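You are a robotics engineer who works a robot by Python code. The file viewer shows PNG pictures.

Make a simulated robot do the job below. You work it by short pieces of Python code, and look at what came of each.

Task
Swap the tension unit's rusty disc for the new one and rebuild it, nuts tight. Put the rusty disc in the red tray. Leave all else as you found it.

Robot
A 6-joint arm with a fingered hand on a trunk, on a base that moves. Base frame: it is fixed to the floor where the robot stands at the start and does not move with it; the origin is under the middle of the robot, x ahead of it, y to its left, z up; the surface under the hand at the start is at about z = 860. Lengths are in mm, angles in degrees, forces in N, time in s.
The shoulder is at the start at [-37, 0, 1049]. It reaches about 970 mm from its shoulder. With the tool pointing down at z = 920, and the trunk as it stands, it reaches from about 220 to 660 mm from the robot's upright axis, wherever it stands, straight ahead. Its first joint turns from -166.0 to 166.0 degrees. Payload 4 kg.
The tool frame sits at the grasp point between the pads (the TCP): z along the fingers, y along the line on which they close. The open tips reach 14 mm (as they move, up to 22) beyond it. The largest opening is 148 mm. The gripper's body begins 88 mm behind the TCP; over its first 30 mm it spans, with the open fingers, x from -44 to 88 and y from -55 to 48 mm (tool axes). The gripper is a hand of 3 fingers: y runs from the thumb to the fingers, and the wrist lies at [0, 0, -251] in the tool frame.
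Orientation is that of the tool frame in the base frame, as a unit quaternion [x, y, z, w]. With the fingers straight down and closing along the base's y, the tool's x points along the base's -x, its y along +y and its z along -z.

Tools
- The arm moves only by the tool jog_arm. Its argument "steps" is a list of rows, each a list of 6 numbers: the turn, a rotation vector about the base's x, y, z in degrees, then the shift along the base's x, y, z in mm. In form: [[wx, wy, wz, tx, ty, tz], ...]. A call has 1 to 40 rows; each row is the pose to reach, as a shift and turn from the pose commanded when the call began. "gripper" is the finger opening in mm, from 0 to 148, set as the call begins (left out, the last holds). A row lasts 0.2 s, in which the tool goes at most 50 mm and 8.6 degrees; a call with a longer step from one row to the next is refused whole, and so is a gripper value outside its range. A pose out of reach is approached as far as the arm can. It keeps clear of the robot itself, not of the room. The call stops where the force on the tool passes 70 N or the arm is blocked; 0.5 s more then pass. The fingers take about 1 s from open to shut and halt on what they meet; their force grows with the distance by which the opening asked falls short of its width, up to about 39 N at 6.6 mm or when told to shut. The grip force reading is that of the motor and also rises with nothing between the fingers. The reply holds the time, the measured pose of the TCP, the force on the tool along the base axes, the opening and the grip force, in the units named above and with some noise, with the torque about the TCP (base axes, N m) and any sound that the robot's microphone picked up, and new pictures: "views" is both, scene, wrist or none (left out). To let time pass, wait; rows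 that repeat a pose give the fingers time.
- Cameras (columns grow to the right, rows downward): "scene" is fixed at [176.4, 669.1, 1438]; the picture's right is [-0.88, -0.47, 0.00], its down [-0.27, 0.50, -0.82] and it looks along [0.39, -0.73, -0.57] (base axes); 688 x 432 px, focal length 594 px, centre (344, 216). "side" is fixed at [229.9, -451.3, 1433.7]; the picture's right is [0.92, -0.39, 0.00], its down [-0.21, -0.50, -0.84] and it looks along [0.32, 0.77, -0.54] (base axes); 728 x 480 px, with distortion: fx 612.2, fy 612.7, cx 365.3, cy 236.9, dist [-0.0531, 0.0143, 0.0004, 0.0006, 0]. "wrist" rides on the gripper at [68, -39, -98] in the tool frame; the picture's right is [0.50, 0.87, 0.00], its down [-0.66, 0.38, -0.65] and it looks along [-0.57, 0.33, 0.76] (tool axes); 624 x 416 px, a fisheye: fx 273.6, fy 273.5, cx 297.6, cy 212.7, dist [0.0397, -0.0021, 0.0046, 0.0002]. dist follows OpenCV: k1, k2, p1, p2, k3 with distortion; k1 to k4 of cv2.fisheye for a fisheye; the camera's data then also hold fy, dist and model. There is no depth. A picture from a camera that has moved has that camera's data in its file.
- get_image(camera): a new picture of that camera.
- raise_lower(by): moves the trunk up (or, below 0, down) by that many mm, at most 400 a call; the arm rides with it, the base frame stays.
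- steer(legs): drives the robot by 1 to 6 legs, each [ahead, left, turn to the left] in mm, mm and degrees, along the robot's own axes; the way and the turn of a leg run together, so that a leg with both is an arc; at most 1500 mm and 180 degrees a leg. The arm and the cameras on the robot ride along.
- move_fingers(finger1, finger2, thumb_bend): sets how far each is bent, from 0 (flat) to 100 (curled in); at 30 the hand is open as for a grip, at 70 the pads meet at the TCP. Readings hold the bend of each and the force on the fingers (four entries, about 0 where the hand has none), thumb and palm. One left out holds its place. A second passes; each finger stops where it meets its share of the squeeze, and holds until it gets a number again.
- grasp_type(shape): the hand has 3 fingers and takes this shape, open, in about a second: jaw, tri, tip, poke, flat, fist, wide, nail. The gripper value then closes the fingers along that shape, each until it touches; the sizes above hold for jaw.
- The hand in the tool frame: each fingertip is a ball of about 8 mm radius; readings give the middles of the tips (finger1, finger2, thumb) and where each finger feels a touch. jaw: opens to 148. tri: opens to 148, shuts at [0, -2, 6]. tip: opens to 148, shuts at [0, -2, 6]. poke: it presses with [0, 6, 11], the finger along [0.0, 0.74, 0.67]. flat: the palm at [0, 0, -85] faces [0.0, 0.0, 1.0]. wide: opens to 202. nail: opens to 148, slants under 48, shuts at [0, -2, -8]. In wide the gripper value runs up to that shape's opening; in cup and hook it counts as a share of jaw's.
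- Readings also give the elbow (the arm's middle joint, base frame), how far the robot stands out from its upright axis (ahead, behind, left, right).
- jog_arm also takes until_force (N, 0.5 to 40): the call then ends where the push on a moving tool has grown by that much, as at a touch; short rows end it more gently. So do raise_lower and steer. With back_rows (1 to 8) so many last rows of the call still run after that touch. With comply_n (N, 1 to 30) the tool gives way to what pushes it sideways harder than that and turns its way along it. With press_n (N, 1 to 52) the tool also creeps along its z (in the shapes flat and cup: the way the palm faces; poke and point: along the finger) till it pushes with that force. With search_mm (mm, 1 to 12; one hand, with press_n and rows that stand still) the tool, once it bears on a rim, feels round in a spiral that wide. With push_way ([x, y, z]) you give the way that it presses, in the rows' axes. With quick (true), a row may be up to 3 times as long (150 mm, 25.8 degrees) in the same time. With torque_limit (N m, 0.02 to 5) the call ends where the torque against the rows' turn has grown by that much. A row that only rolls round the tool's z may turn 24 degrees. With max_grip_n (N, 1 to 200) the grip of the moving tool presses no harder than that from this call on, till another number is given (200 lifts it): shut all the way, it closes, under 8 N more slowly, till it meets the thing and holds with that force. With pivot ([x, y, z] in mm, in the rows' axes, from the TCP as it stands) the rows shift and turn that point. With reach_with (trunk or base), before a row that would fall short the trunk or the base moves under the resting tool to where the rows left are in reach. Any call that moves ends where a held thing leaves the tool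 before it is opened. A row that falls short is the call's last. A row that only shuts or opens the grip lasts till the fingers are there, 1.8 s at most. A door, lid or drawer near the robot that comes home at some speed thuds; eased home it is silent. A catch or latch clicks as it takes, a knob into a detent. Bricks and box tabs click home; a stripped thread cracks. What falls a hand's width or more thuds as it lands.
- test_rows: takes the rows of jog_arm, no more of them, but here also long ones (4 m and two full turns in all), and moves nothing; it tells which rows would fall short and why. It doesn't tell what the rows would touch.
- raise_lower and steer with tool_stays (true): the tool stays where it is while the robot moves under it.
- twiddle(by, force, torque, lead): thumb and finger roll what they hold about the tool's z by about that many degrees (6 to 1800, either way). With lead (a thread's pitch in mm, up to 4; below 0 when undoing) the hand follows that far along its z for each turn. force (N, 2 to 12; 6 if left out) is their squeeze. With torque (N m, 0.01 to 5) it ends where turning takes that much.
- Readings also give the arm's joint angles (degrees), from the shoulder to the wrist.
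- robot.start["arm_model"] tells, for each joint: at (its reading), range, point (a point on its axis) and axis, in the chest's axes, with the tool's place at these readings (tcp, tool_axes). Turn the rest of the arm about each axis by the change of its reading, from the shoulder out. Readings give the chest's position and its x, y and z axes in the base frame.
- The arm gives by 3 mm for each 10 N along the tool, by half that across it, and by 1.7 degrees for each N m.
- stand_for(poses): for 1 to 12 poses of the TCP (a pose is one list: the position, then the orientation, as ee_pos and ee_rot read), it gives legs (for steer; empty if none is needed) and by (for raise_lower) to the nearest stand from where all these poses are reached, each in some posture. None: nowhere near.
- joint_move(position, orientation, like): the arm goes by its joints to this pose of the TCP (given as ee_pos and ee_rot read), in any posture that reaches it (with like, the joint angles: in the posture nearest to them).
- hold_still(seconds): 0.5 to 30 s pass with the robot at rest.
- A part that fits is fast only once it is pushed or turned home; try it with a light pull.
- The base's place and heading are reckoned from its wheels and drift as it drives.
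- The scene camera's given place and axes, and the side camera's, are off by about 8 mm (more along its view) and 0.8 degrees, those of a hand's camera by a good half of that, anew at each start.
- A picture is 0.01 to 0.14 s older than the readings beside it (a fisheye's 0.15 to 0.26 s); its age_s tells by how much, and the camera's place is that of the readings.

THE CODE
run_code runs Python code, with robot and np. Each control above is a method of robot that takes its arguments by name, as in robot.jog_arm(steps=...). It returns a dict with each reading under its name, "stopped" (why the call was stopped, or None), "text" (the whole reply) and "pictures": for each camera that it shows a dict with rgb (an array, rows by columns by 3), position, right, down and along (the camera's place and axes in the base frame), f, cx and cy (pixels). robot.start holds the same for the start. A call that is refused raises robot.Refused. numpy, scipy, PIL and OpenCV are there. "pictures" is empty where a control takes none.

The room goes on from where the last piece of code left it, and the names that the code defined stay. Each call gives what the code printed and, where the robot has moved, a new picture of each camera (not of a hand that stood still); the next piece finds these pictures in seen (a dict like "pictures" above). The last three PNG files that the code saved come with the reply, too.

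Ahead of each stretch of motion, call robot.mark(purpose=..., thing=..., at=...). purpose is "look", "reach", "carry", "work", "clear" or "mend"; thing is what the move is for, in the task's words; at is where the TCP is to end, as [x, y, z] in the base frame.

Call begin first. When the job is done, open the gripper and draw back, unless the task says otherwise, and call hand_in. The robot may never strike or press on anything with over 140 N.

Request:
begin()

```text
The code runs in /workdir/runs/start0.
time: 0.0
ee_pos: [341.0, 58.9, 1033.0]
ee_rot: [0.0, 1.0, -0.001, 0.0]
ft_force: [0.6, 0.5, -0.4]
torque: [-0.03, 0.02, 0.0]
gripper_width: 147.9
grasp_force: 0.0
shape: jaw
bend: [30.0, 30.0, 30.0]
finger forces: [0.0, 0.0, 0.0, 0.0, 0.0, 0.0]
fingertips: [[70.9, 40.5, 5.9], [-70.5, 41.5, 5.8], [0.0, -81.9, 6.3]]
joint angles: [-10.2, -6.4, 0.0, 115.6, -2.1, 60.7, -79.0]
elbow: [26.1, -0.4, 1416.2]
trunk travel left (down, up): [-200.0, 117.0]
robot x, y, heading: [2.6, -4.4, 0.2]
stands out: [423.0, 309.0, 355.0, 260.0]
chest position: [-66.9, 1.1, 1052.8]
chest axes: [[0.9839, 0.0, -0.1789], [0.0, 1.0, 0.0], [0.1789, 0.0, 0.9839]]
at 0 s; pictures: scene, wrist, side
```

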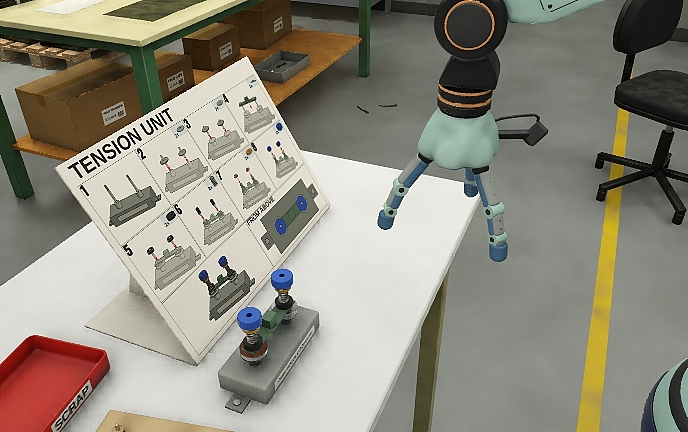

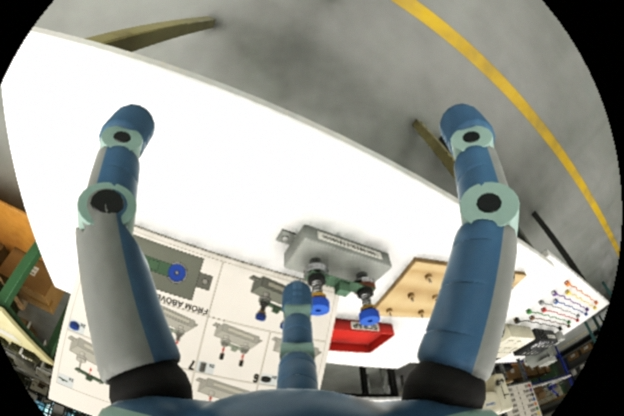

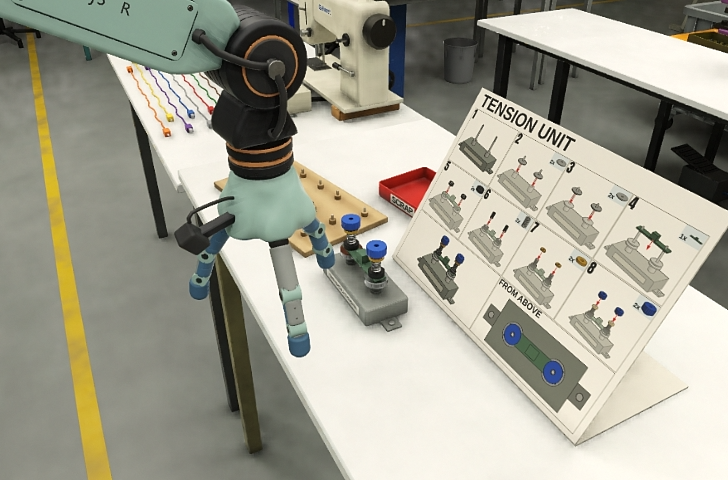

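```python
import numpy as np, cv2
from PIL import Image
print(robot.start.keys())
for k,p in robot.start['pictures'].items():
    print(k,{a:(b if a!='rgb' else b.shape) for a,b in p.items()})
print(robot.start['arm_model'])
def crop(p,box,s,name):
    im=Image.fromarray(p['rgb'] if isinstance(p,dict) else p).crop(box)
    im=im.resize((int(im.width*s),int(im.height*s)),Image.LANCZOS); im.save(name)
P=robot.start['pictures']
crop(P['scene'],(40,40,350,380),3.5,'a.png')
crop(P['side'],(385,80,728,450),3.3,'b.png')
crop(P['side'],(200,150,450,350),5,'c.png')
```

```text
dict_keys(['stopped', 'text', 'time', 'ee_pos', 'ee_rot', 'ft_force', 'torque', 'gripper_width', 'grasp_force', 'shape', 'bend', 'finger forces', 'fingertips', 'joint angles', 'elbow', 'trunk travel left (down, up)', 'robot x, y, heading', 'stands out', 'chest position', 'chest axes', 'pictures', 'arm_model'])
scene {'position': array([ 176.4,  669.1, 1438. ]), 'right': array([-0.8831, -0.4692,  0.    ]), 'down': array([-0.2672,  0.503 , -0.8219]), 'along': array([ 0.3856, -0.7259, -0.5696]), 'f': 593.5, 'cx': 344.0, 'cy': 216.0, 'age_s': 0.021, 'rgb': (432, 688, 3)}
wrist {'position': array([ 272.9,   20.3, 1130.2]), 'right': array([-4.996e-01,  8.663e-01, -5.000e-04]), 'down': array([0.6549, 0.3781, 0.6543]), 'along': array([ 0.567 ,  0.3266, -0.7562]), 'f': 273.6, 'cx': 297.6, 'cy': 212.7, 'fy': 273.5, 'dist': array([ 0.0397, -0.0021,  0.0046,  0.0002]), 'model': 'fisheye', 'age_s': 0.209, 'rgb': (416, 624, 3)}
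side {'position': array([ 229.9, -451.3, 1433.7]), 'right': array([ 0.9225, -0.386 ,  0.    ]), 'down': array([-0.21 , -0.502, -0.839]), 'along': array([ 0.3238,  0.7739, -0.5442]), 'f': 612.2, 'cx': 365.3, 'cy': 236.9, 'fy': 612.7, 'dist': array([-0.0531,  0.0143,  0.0004,  0.0006,  0.    ]), 'model': 'radial', 'age_s': 0.046, 'rgb': (480, 728, 3)}
{'at': [-10.17, -6.41, 0.0, 115.6, -2.08, 60.67, -78.97], 'range': [[-164.0, 164.0], [-84.0, 118.0], [0.0, 0.0], [2.0, 147.0], [-164.0, 164.0], [-115.0, 115.0], [-172.0, 172.0]], 'point': [[30.0, 0.0, -167.5], [30.0, 0.0, 0.0], [17.7, -2.2, 111.6], [26.1, -0.7, 376.3], [141.2, 19.9, 375.9], [359.6, 59.1, 298.6], [372.2, 59.1, 229.7]], 'axis': [[0.0, 0.0, -1.0], [-0.1766, 0.9843, 0.0], [0.0, 0.0, 0.0], [-0.1766, 0.9843, 0.0], [0.9296, 0.1668, -0.3287], [-0.1882, 0.9815, -0.0343], [0.1791, 0.0, -0.9838]], 'slides': [False, False, False, False, False, False, False], 'tcp': [404.5, 59.1, 52.0], 'tool_axes': [[-0.9838, 0.0001, -0.1791], [0.0001, 1.0, 0.0], [0.1791, 0.0, -0.9838]]}
at 0 s; pictures: a.png, b.png, c.png
```

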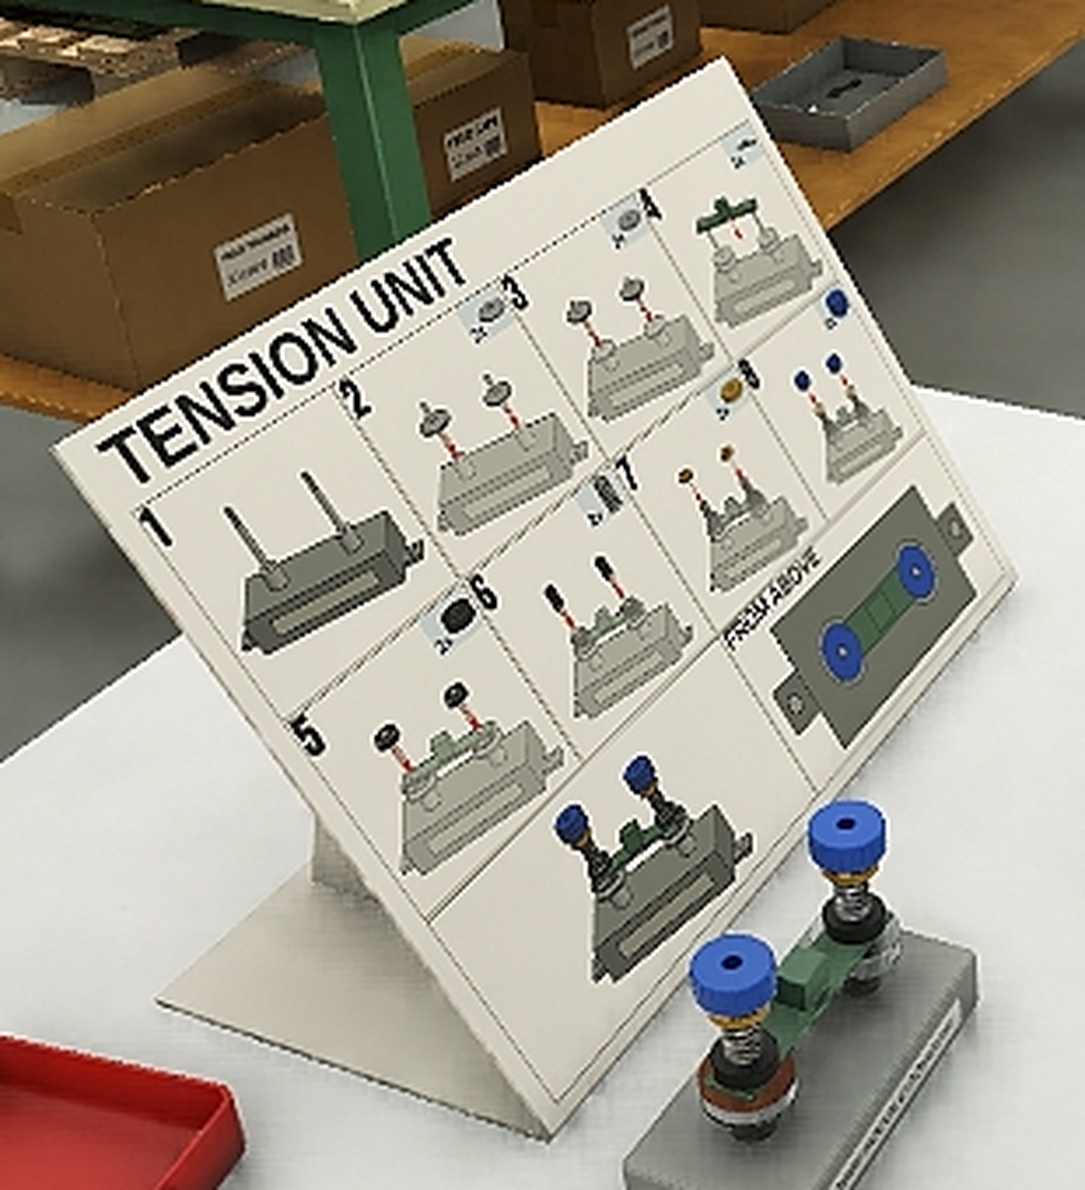

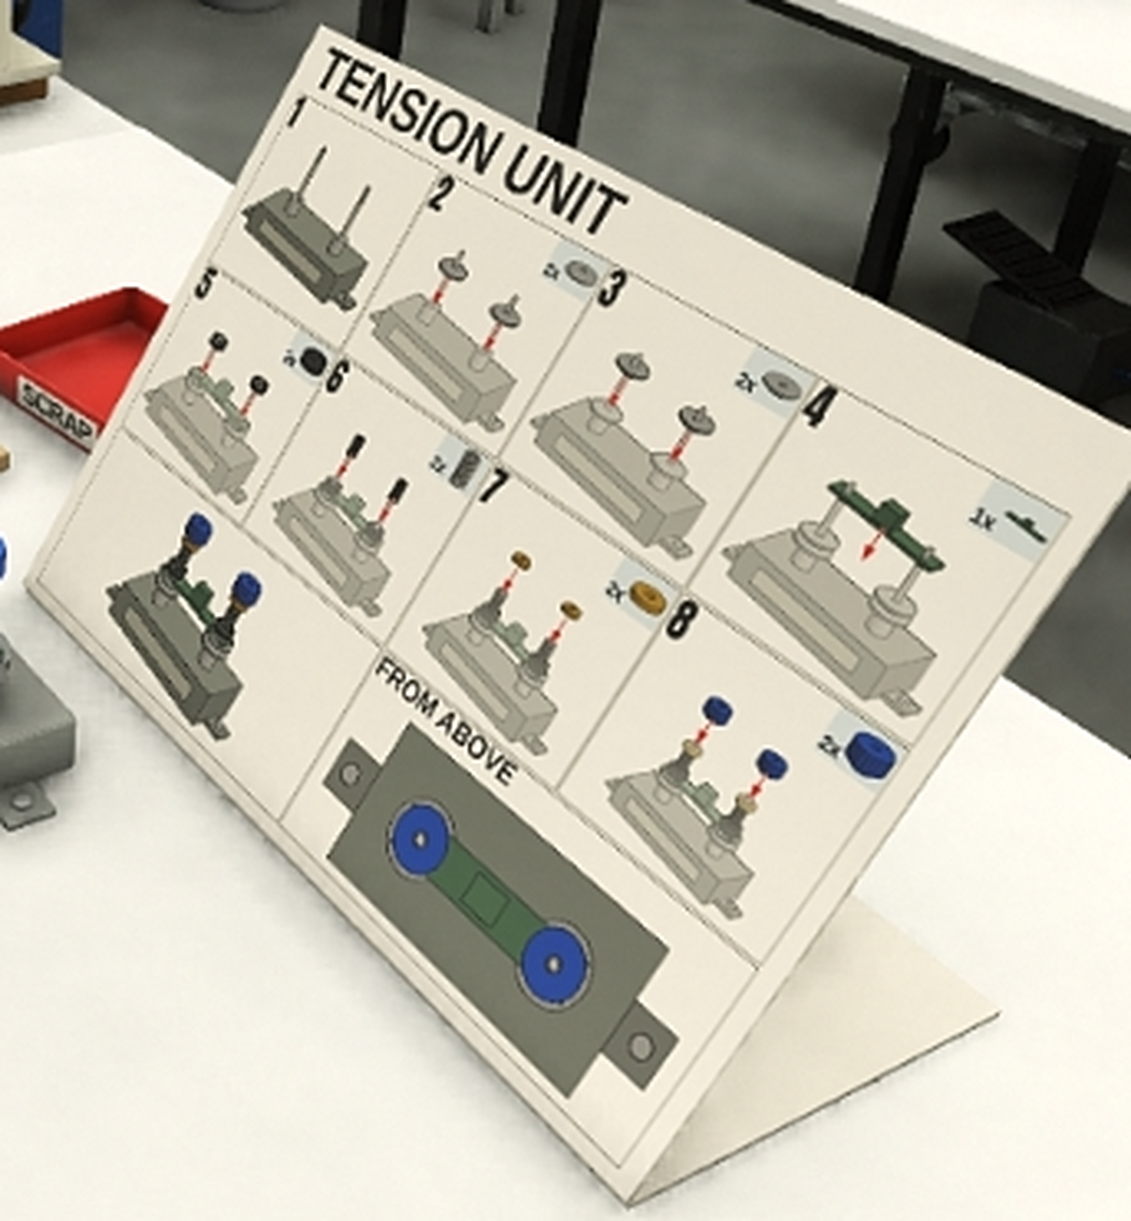

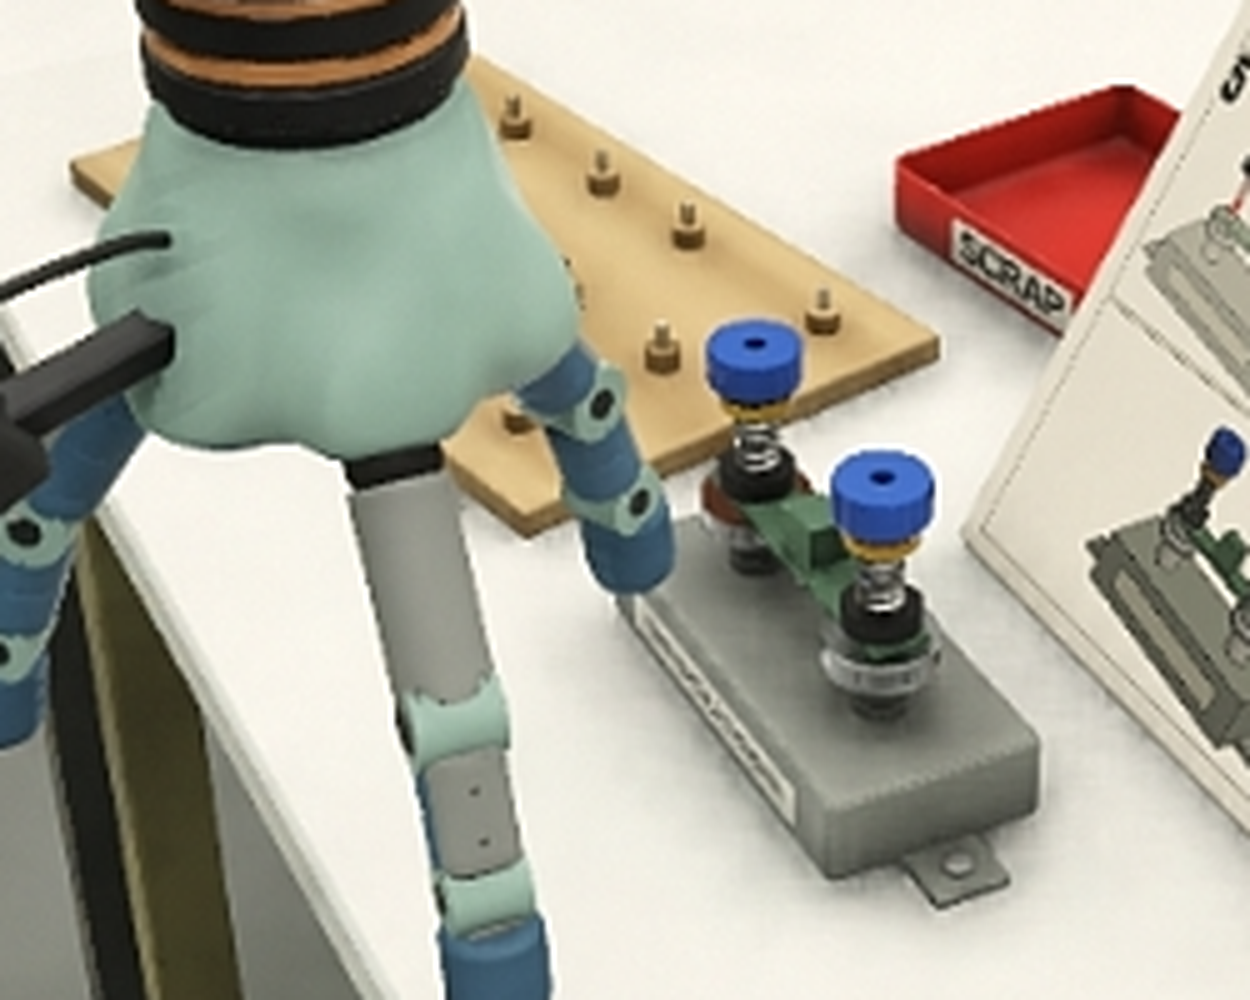

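```python
import time
def grab(cam,n=6):
    ims=[];p=None
    for i in range(n):
        r=robot.get_image(camera=cam)
        p=r['pictures'][cam]; ims.append(p['rgb'].astype(np.float32))
    q=dict(p); q['rgb']=np.clip(np.mean(ims,0),0,255).astype(np.uint8)
    return q
S0=grab('scene');D0=grab('side');W0=grab('wrist')
crop(S0,(205,255,335,420),7,'a.png')
crop(D0,(315,200,415,340),8,'b.png')
crop(W0,(260,200,560,380),4.5,'c.png')
def proj(p,X):
    X=np.atleast_2d(np.array(X,float))-p['position']
    x=X@p['right'];y=X@p['down'];z=X@p['along']
    m=p.get('model')
    fy=p.get('fy',p['f'])
    if m=='fisheye':
        r=np.hypot(x,y);th=np.arctan2(r,z);k=p['dist']
        td=th*(1+k[0]*th**2+k[1]*th**4+k[2]*th**6+k[3]*th**8)
        s=td/np.maximum(r,1e-9)
        return np.c_[p['cx']+p['f']*x*s,p['cy']+fy*y*s]
    a=x/z;b=y/z
    if m=='radial':
        k1,k2,p1,p2,k3=p['dist'];r2=a*a+b*b
        c=1+k1*r2+k2*r2**2+k3*r2**3
        a,b=a*c+2*p1*a*b+p2*(r2+2*a*a),b*c+p1*(r2+2*b*b)+2*p2*a*b
    return np.c_[p['cx']+p['f']*a,p['cy']+fy*b]
def ray(p,uv):
    u,v=uv;fy=p.get('fy',p['f'])
    a=(u-p['cx'])/p['f'];b=(v-p['cy'])/fy;m=p.get('model')
    if m=='fisheye':
        td=np.hypot(a,b);th=td;k=p['dist']
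        for i in range(20): th=td/(1+k[0]*th**2+k[1]*th**4+k[2]*th**6+k[3]*th**8)
        s=np.sin(th)/max(td,1e-9);d=np.array([a*s,b*s,np.cos(th)])
    else:
        if m=='radial':
            K=np.array([[p['f'],0,p['cx']],[0,fy,p['cy']],[0,0,1]])
            a,b=cv2.undistortPoints(np.array([[[u,v]]],float),K,np.array(p['dist'])).ravel()
        d=np.array([a,b,1])
    d=d[0]*p['right']+d[1]*p['down']+d[2]*p['along']
    return np.array(p['position'],float),d/np.linalg.norm(d)
def tri(*obs):
    A=np.zeros((3,3));b=np.zeros(3);R=[ray(p,uv) for p,uv in obs]
    for o,d in R:
        M=np.eye(3)-np.outer(d,d);A+=M;b+=M@o
    X=np.linalg.solve(A,b)
    return X.round(1),[round(float(np.linalg.norm(np.cross(X-o,d))),1) for o,d in R]
def onz(p,uv,z):
    o,d=ray(p,uv);return (o+d*(z-o[2])/d[2]).round(1)
print(tri((S0,(249,315)),(D0,(351,218.7))))
print(tri((S0,(282,275.3)),(D0,(376.4,245.4))))
```

```text
(array([510. , 280.6, 955.4]), [3.5, 3.5])
(array([516.6, 201.5, 953.8]), [4.1, 4.1])
at 0 s; pictures: a.png, b.png, c.png
```

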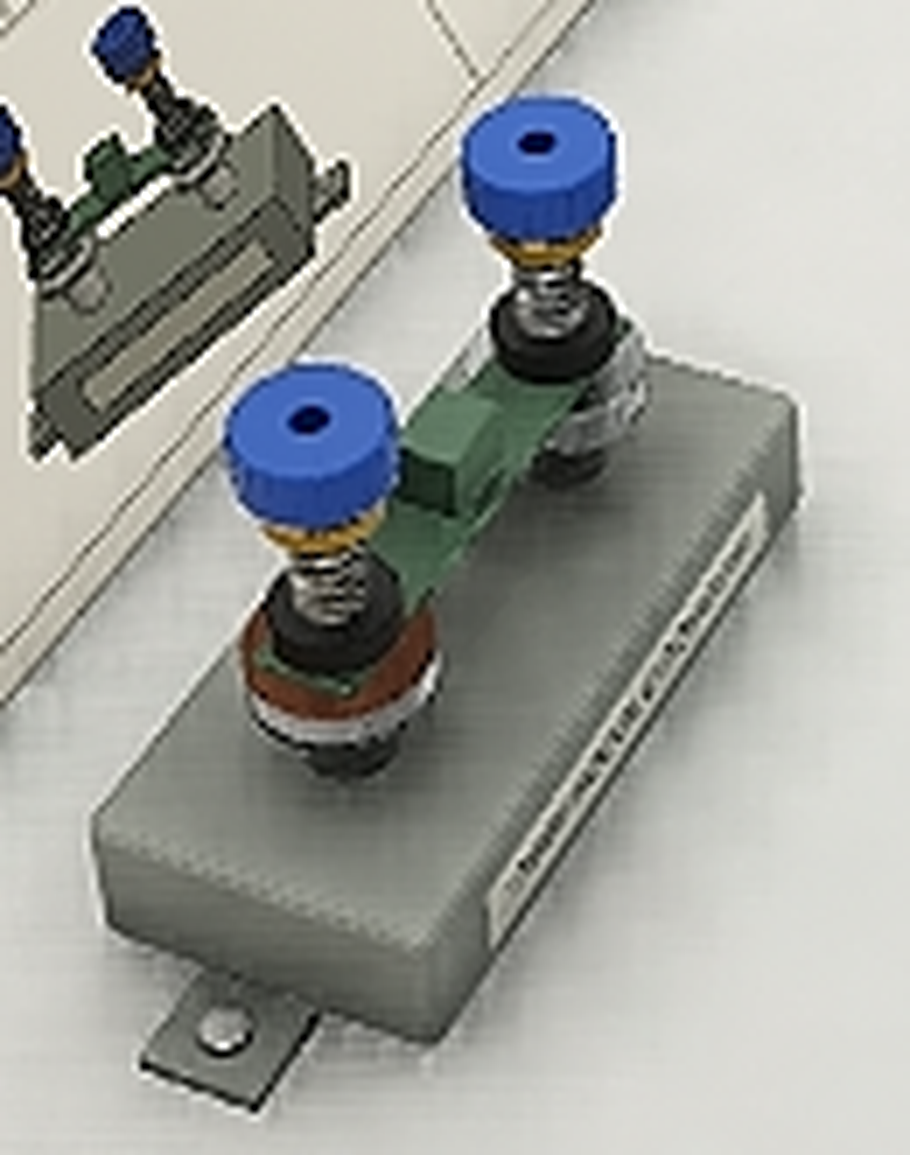

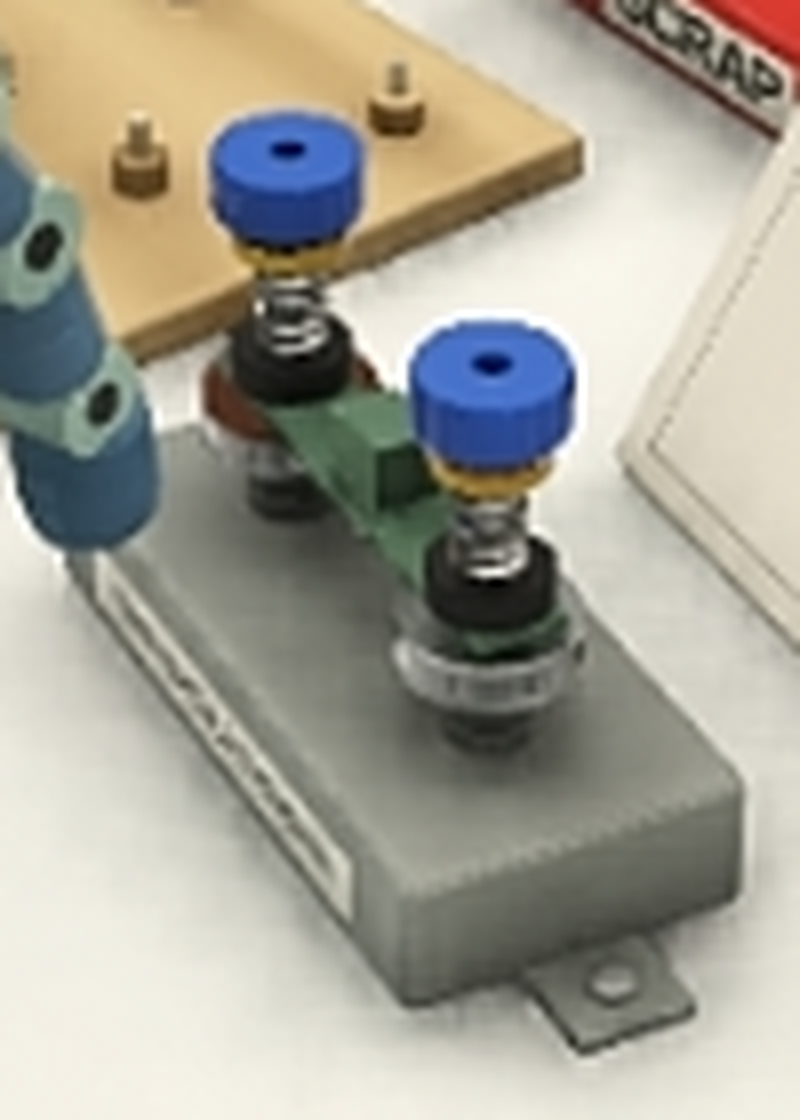

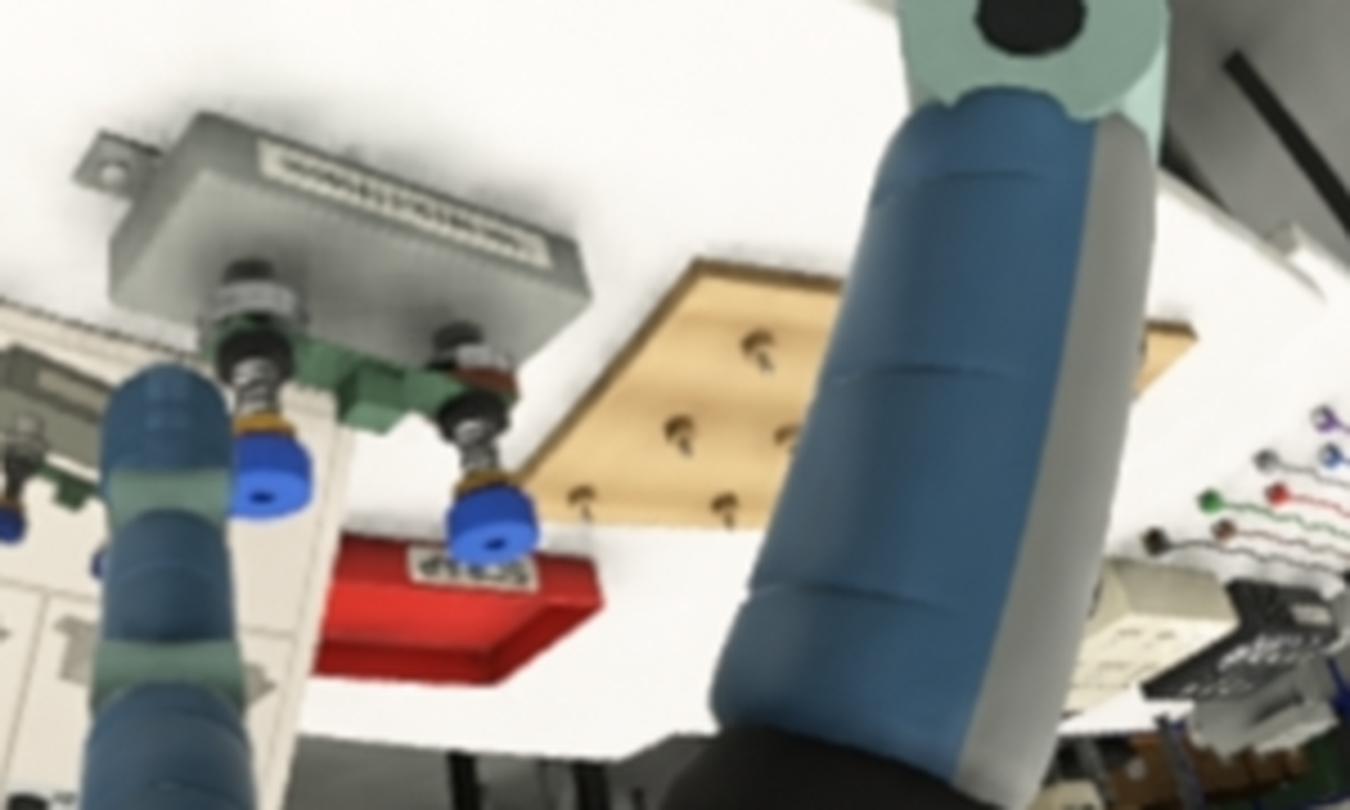

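```python
def c2(box,s,uv): return (box[0]+uv[0]/s-0.5+0.5/s, box[1]+uv[1]/s-0.5+0.5/s)
bS=(205,255);bD=(315,200);bW=(260,200)
print('nutL',tri((S0,c2(bS,7,(308,419))),(D0,c2(bD,8,(287,149))),(W0,c2(bW,4.5,(495,545)))))
print('nutR',tri((S0,c2(bS,7,(537,143))),(D0,c2(bD,8,(492,363))),(W0,c2(bW,4.5,(262,497)))))
print('screwR',tri((D0,c2(bD,8,(614,982))),(W0,c2(bW,4.5,(113,172)))))
b=(200,150)
for n,uv in dict(c1=(527,515),c2=(938,340),c3=(72,163),c4=(478,56)).items(): print('board',n,onz(D0,c2(b,5,uv),868))
for uv in [(515,118),(603,175),(688,230),(822,313),(662,350),(518,412)]: print('peg',onz(D0,c2(b,5,uv),876))
for uv in [(897,160),(1127,87)]: print('tray',onz(D0,c2(b,5,uv),885))
for uv in [(105,350),(36,336)]: print('trayS',onz(S0,uv,885))
for uv in [(196,365),(330,206),(85,326)]: print('card',onz(S0,uv,860))
print('cardtop',tri((S0,(55,167)),(D0,(482,88))))
for uv in [(352,478),(180,172),(107,55)]: print('edge',onz(D0,uv,860))
for uv in [(481,188),(367,430)]: print('edgeS',onz(S0,uv,860))
crop(S0,(0,320,260,432),5,'a.png')
crop(D0,(0,0,420,280),3,'b.png')
crop(W0,(0,0,624,416),2,'c.png')
```

```text
nutL (array([512.5, 278.2, 958.7]), [7.0, 1.5, 7.7])
nutR (array([519.4, 198.5, 957.3]), [8.2, 1.8, 8.4])
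screwR (array([517.9, 140.7, 866.1]), [1.7, 1.7])
board c1 [457.4 347.8 868. ]
board c2 [627.  396.4 868. ]
board c3 [367.  652.1 868. ]
board c4 [543.9 681.4 868. ]
peg [536.4 605.6 876. ]
peg [553.  546.3 876. ]
peg [568.  492.8 876. ]
peg [590.8 417.4 876. ]
peg [529.4 415.6 876. ]
peg [470.5 396.5 876. ]
tray [655.6 498.2 885. ]
tray [765.7 519.8 885. ]
trayS [675.  359.1 885. ]
trayS [770. 383. 885.]
card [577.7 309.6 860. ]
card [603.8 -83.2 860. ]
card [754.  326.5 860. ]
cardtop (array([ 737.1,  311.2, 1112. ]), [8.4, 8.4])
edge [374.  -69.6 860. ]
edge [312.2 740.8 860. ]
edge [ 214.3 1695.3  860. ]
edgeS [ 388.  -265.1  860. ]
edgeS [346.6 293.5 860. ]
at 0 s; pictures: a.png, b.png, c.png
```

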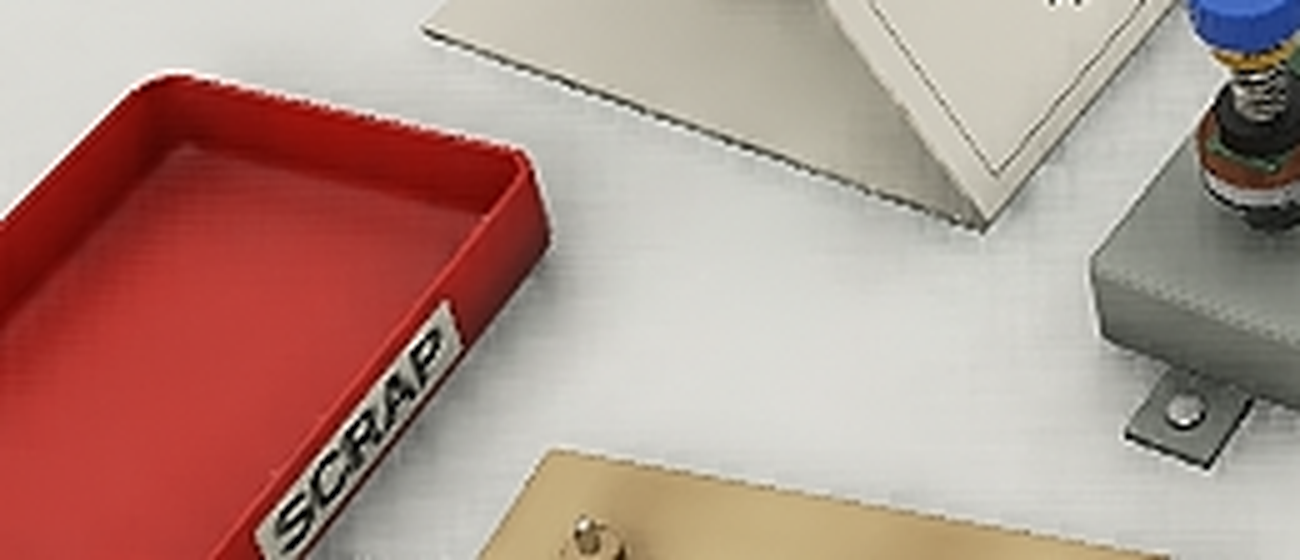

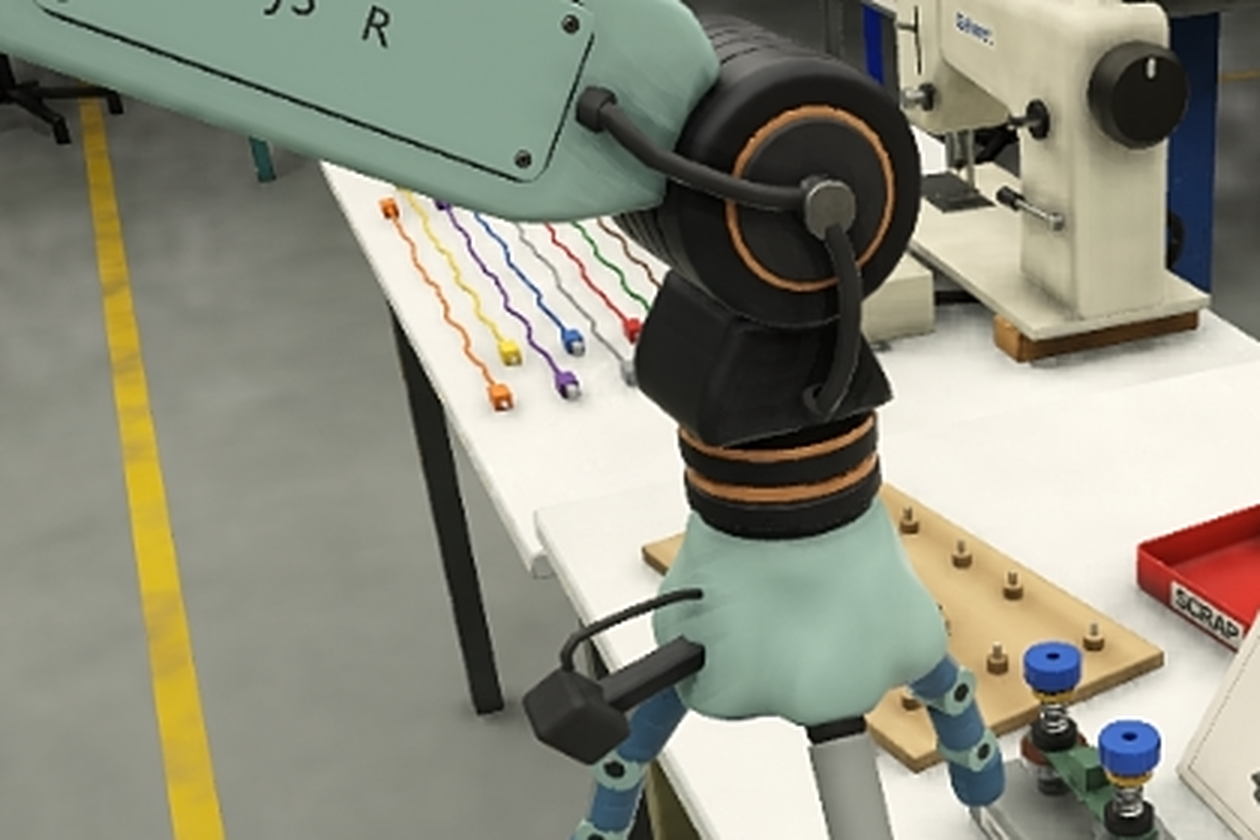

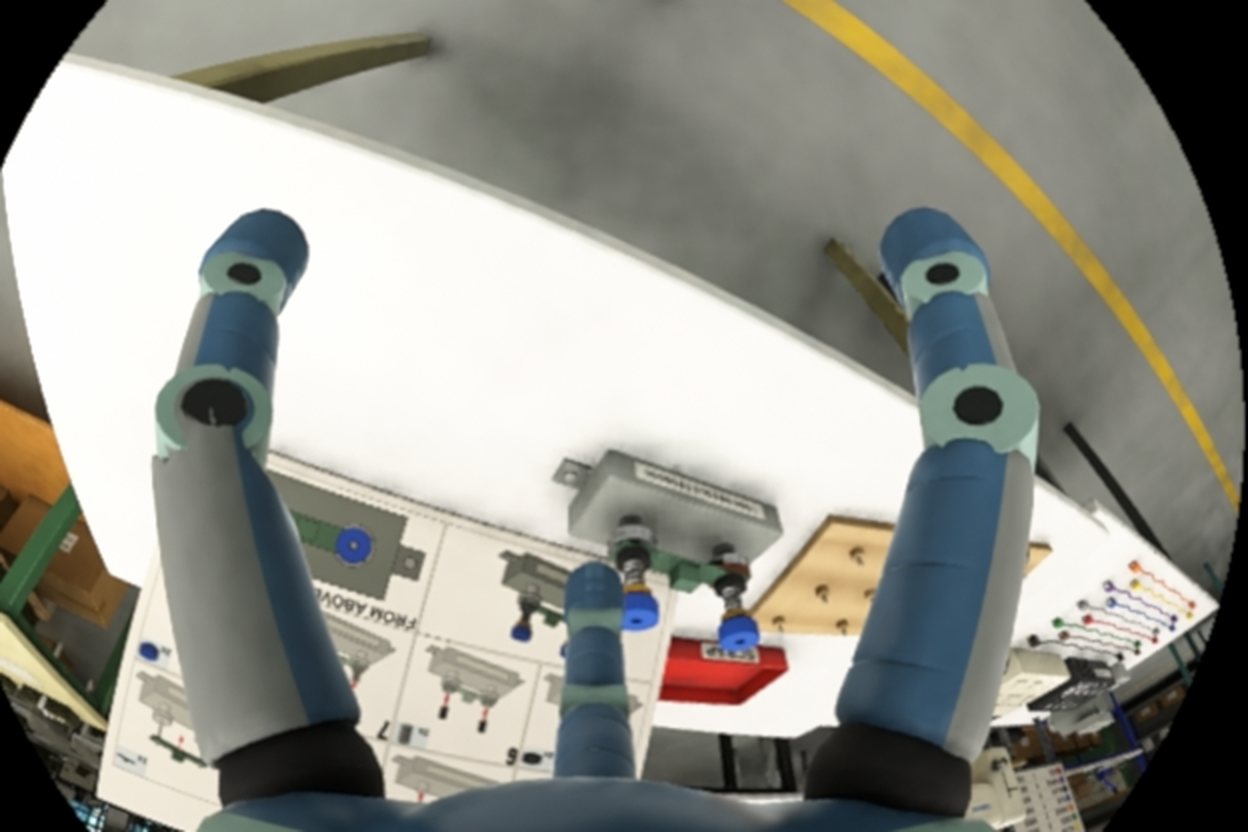

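```python
q=[0,1,0,0]
pts=[(513,279,900),(519,199,900),(519,199,1010),(513,279,1010),(591,417,885),(536,606,885),(420,590,885),(470,396,885),(705,430,885),(700,430,960)]
r=robot.stand_for(poses=[list(p)+q for p in pts]);print(r['text'])
r=robot.stand_for(poses=[list(p)+q for p in pts[:-2]]);print(r['text'])
for tgt in [(600,0,900),(640,0,900),(660,0,885),(680,0,885),(700,0,885),(640,0,980),(500,-150,1010),(400,200,885)]:
    d=np.array(tgt)-[341,59,1033]
    print(tgt,robot.test_rows(steps=[[0,0,0,*map(float,d)]])['text'])
# legs of table
print(onz(W0,(215,22),0),onz(W0,(415,121),0),onz(D0,(254,450),0),onz(D0,(234,408),0))
```

```text
legs: [[225.0, 225.0, 0.0]]
by: 0.0
legs: [[150.0, 225.0, 0.0]]
by: 0.0
(600, 0, 900) every row is in reach
fingertips at the last pose, as now bent (base frame): [[529.0, 41.0, 894.0], [671.0, 41.0, 894.0], [600.0, -82.0, 894.0]]
(640, 0, 900) every row is in reach
fingertips at the last pose, as now bent (base frame): [[569.0, 41.0, 894.0], [711.0, 41.0, 894.0], [640.0, -82.0, 894.0]]
(660, 0, 885) every row is in reach
fingertips at the last pose, as now bent (base frame): [[589.0, 41.0, 879.0], [731.0, 41.0, 879.0], [660.0, -82.0, 879.0]]
(680, 0, 885) every row is in reach
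fingertips at the last pose, as now bent (base frame): [[609.0, 41.0, 879.0], [751.0, 41.0, 879.0], [680.0, -82.0, 879.0]]
(700, 0, 885) would fall short: row 1 (row 1: the arm is stretched; short by 20.0 mm and 0.0 degrees; the last pose is in reach with the trunk moved by 100.0 mm; with reach_with the robot looks for a place from which the rows are in reach)
fingertips at the last pose, as now bent (base frame): [[629.0, 41.0, 879.0], [771.0, 41.0, 879.0], [700.0, -82.0, 879.0]]
(640, 0, 980) every row is in reach
fingertips at the last pose, as now bent (base frame): [[569.0, 41.0, 974.0], [711.0, 41.0, 974.0], [640.0, -82.0, 974.0]]
(500, -150, 1010) every row is in reach
fingertips at the last pose, as now bent (base frame): [[429.0, -109.0, 1004.0], [571.0, -109.0, 1004.0], [500.0, -232.0, 1004.0]]
(400, 200, 885) every row is in reach
fingertips at the last pose, as now bent (base frame): [[329.0, 241.0, 879.0], [471.0, 241.0, 879.0], [400.0, 118.0, 879.0]]
[ 443.1 -246.5    0. ] [376.1 695.1   0. ] [368.5 692.4  -0. ] [350.4 865.1   0. ]
at 0 s; pictures: scene, wrist, side
```

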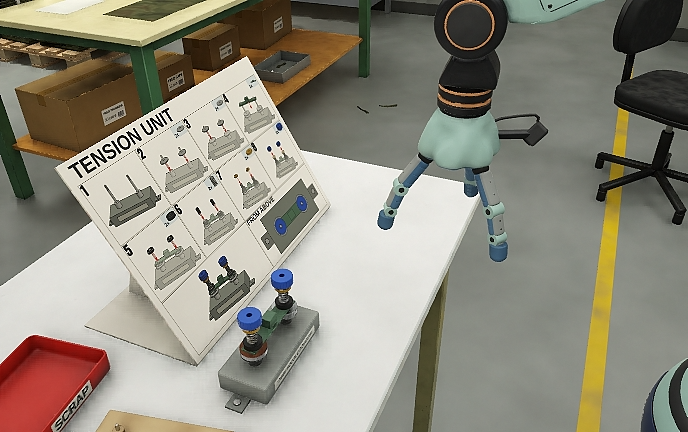

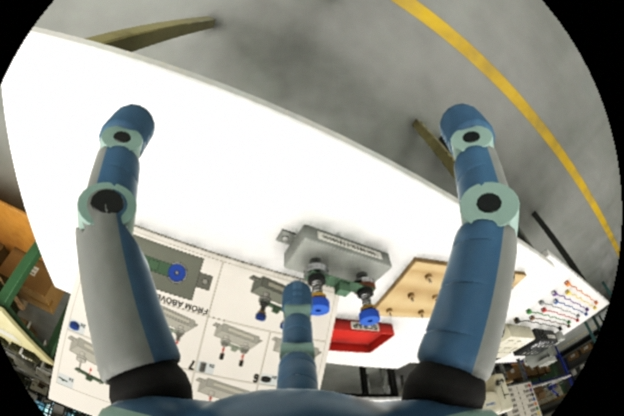

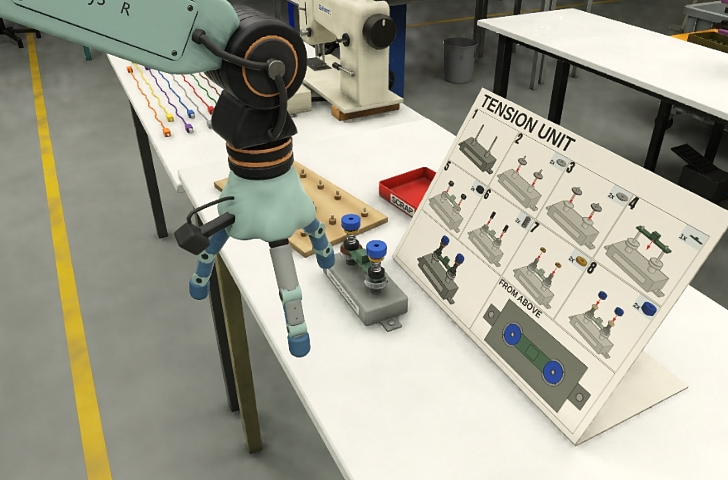

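```python
robot.mark(purpose="reach",thing="tension unit",at=[391,434,1033])
r=robot.steer(legs=[[48,378,0]]);print(r['text'])
S1=grab('scene');D1=grab('side');W1=grab('wrist')
crop(D1,(205,150,445,270),6,'a.png')
crop(W1,(0,0,624,416),2.2,'b.png')
```

```text
time: 3.9
ee_pos: [387.5, 443.0, 1032.1]
ee_rot: [-0.001, 1.0, -0.001, 0.0]
ft_force: [-0.1, 0.2, 0.0]
torque: [0.03, 0.01, 0.0]
gripper_width: 147.9
grasp_force: 0.1
shape: jaw
bend: [30.0, 30.0, 30.0]
finger forces: [0.0, 0.0, 0.0, 0.0, 0.0, 0.0]
fingertips: [[70.9, 40.5, 5.9], [-70.5, 41.5, 5.8], [0.0, -81.9, 6.3]]
joint angles: [-10.2, -6.4, 0.0, 115.6, -2.1, 60.7, -79.0]
elbow: [72.5, 383.6, 1420.0]
trunk travel left (down, up): [-200.0, 117.0]
robot x, y, heading: [47.2, 381.9, 0.1]
stands out: [423.0, 309.0, 355.0, 260.0]
chest position: [-20.3, 382.1, 1054.2]
chest axes: [[0.9839, 0.0016, -0.1787], [-0.0015, 1.0, 0.0005], [0.1787, -0.0002, 0.9839]]
at 4 s; pictures: scene, wrist, side, a.png, b.png
```

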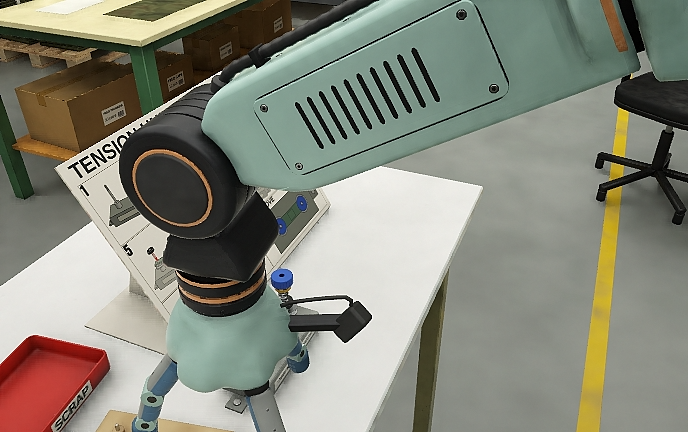

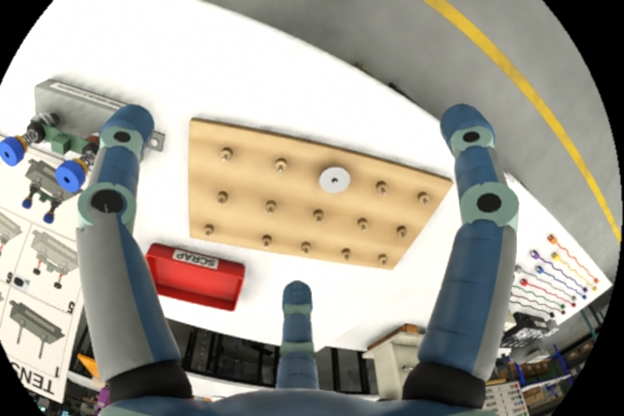

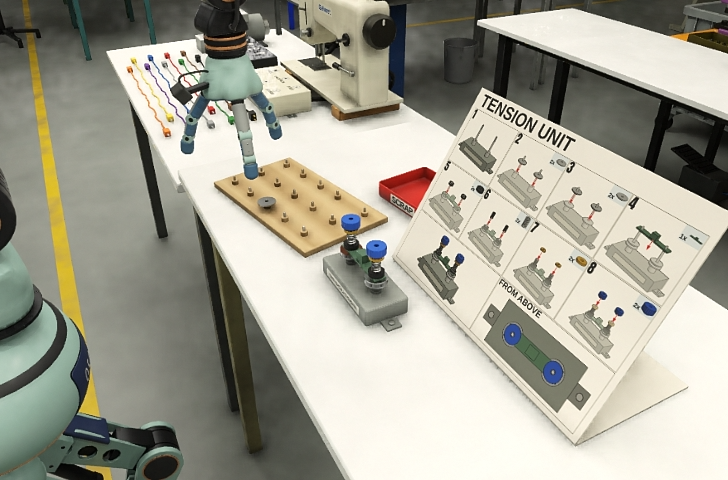

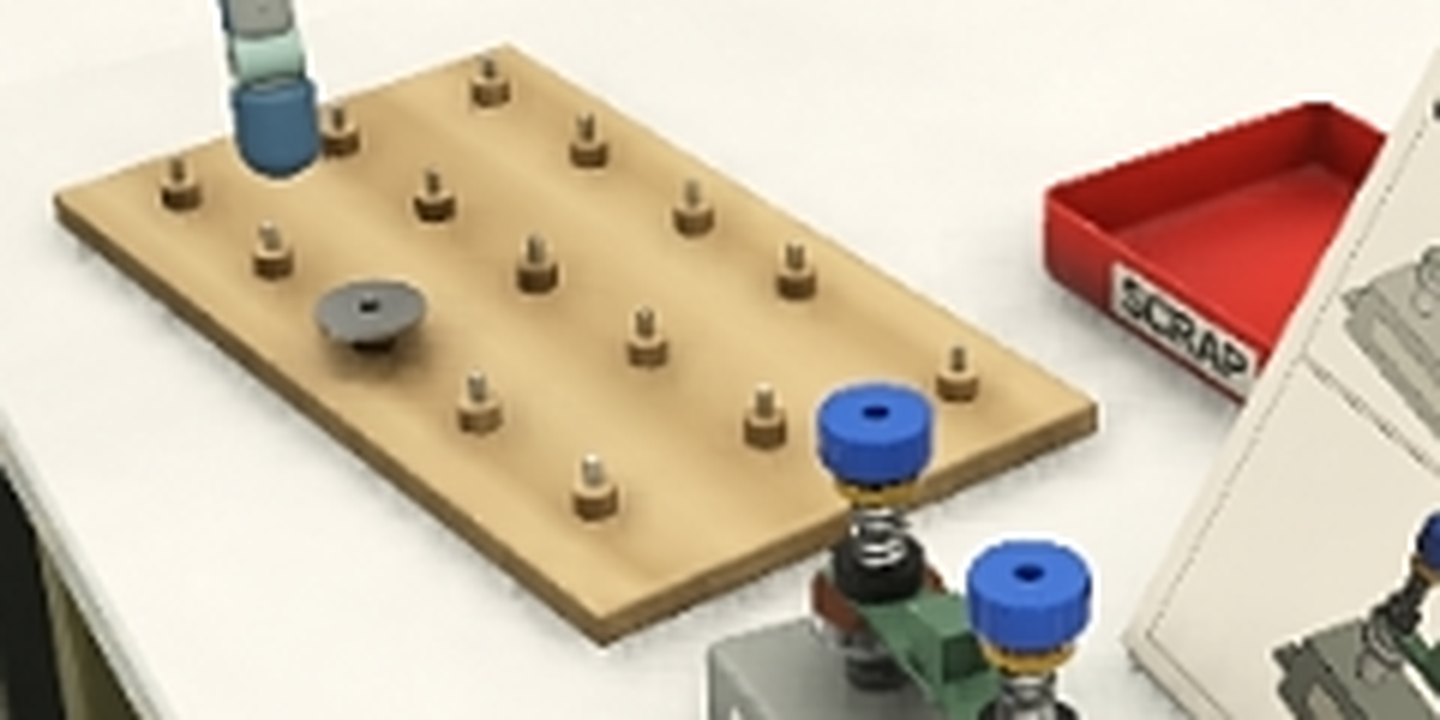

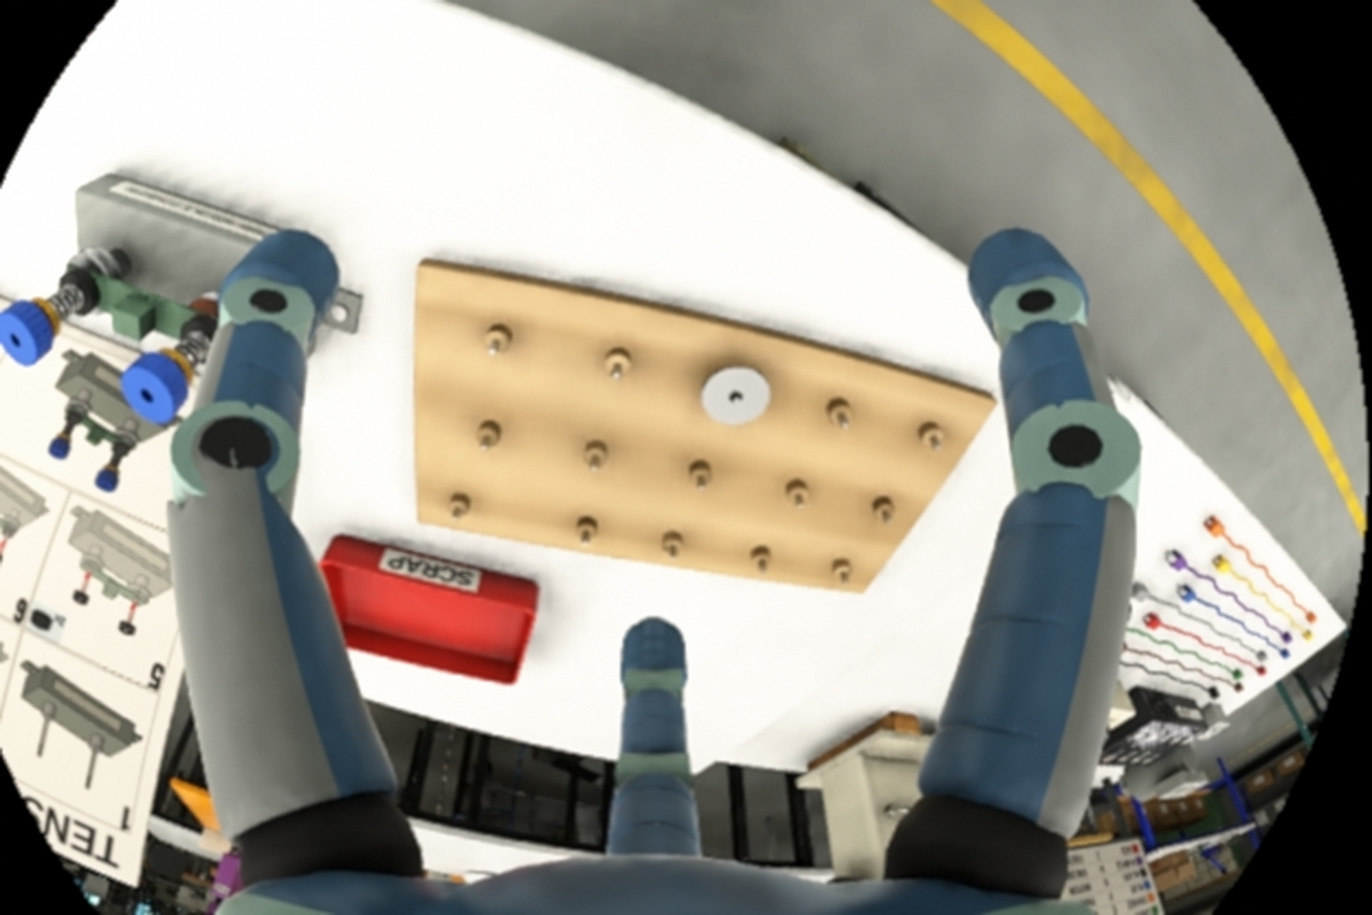

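```python
D1=grab('side',16)
crop(D1,(495,145,640,235),10,'a.png')
crop(D1,(250,188,300,228),22,'b.png')
crop(S0,(150,90,240,180),12,'c.png')
```

```text
at 4 s; pictures: a.png, b.png, c.png
```

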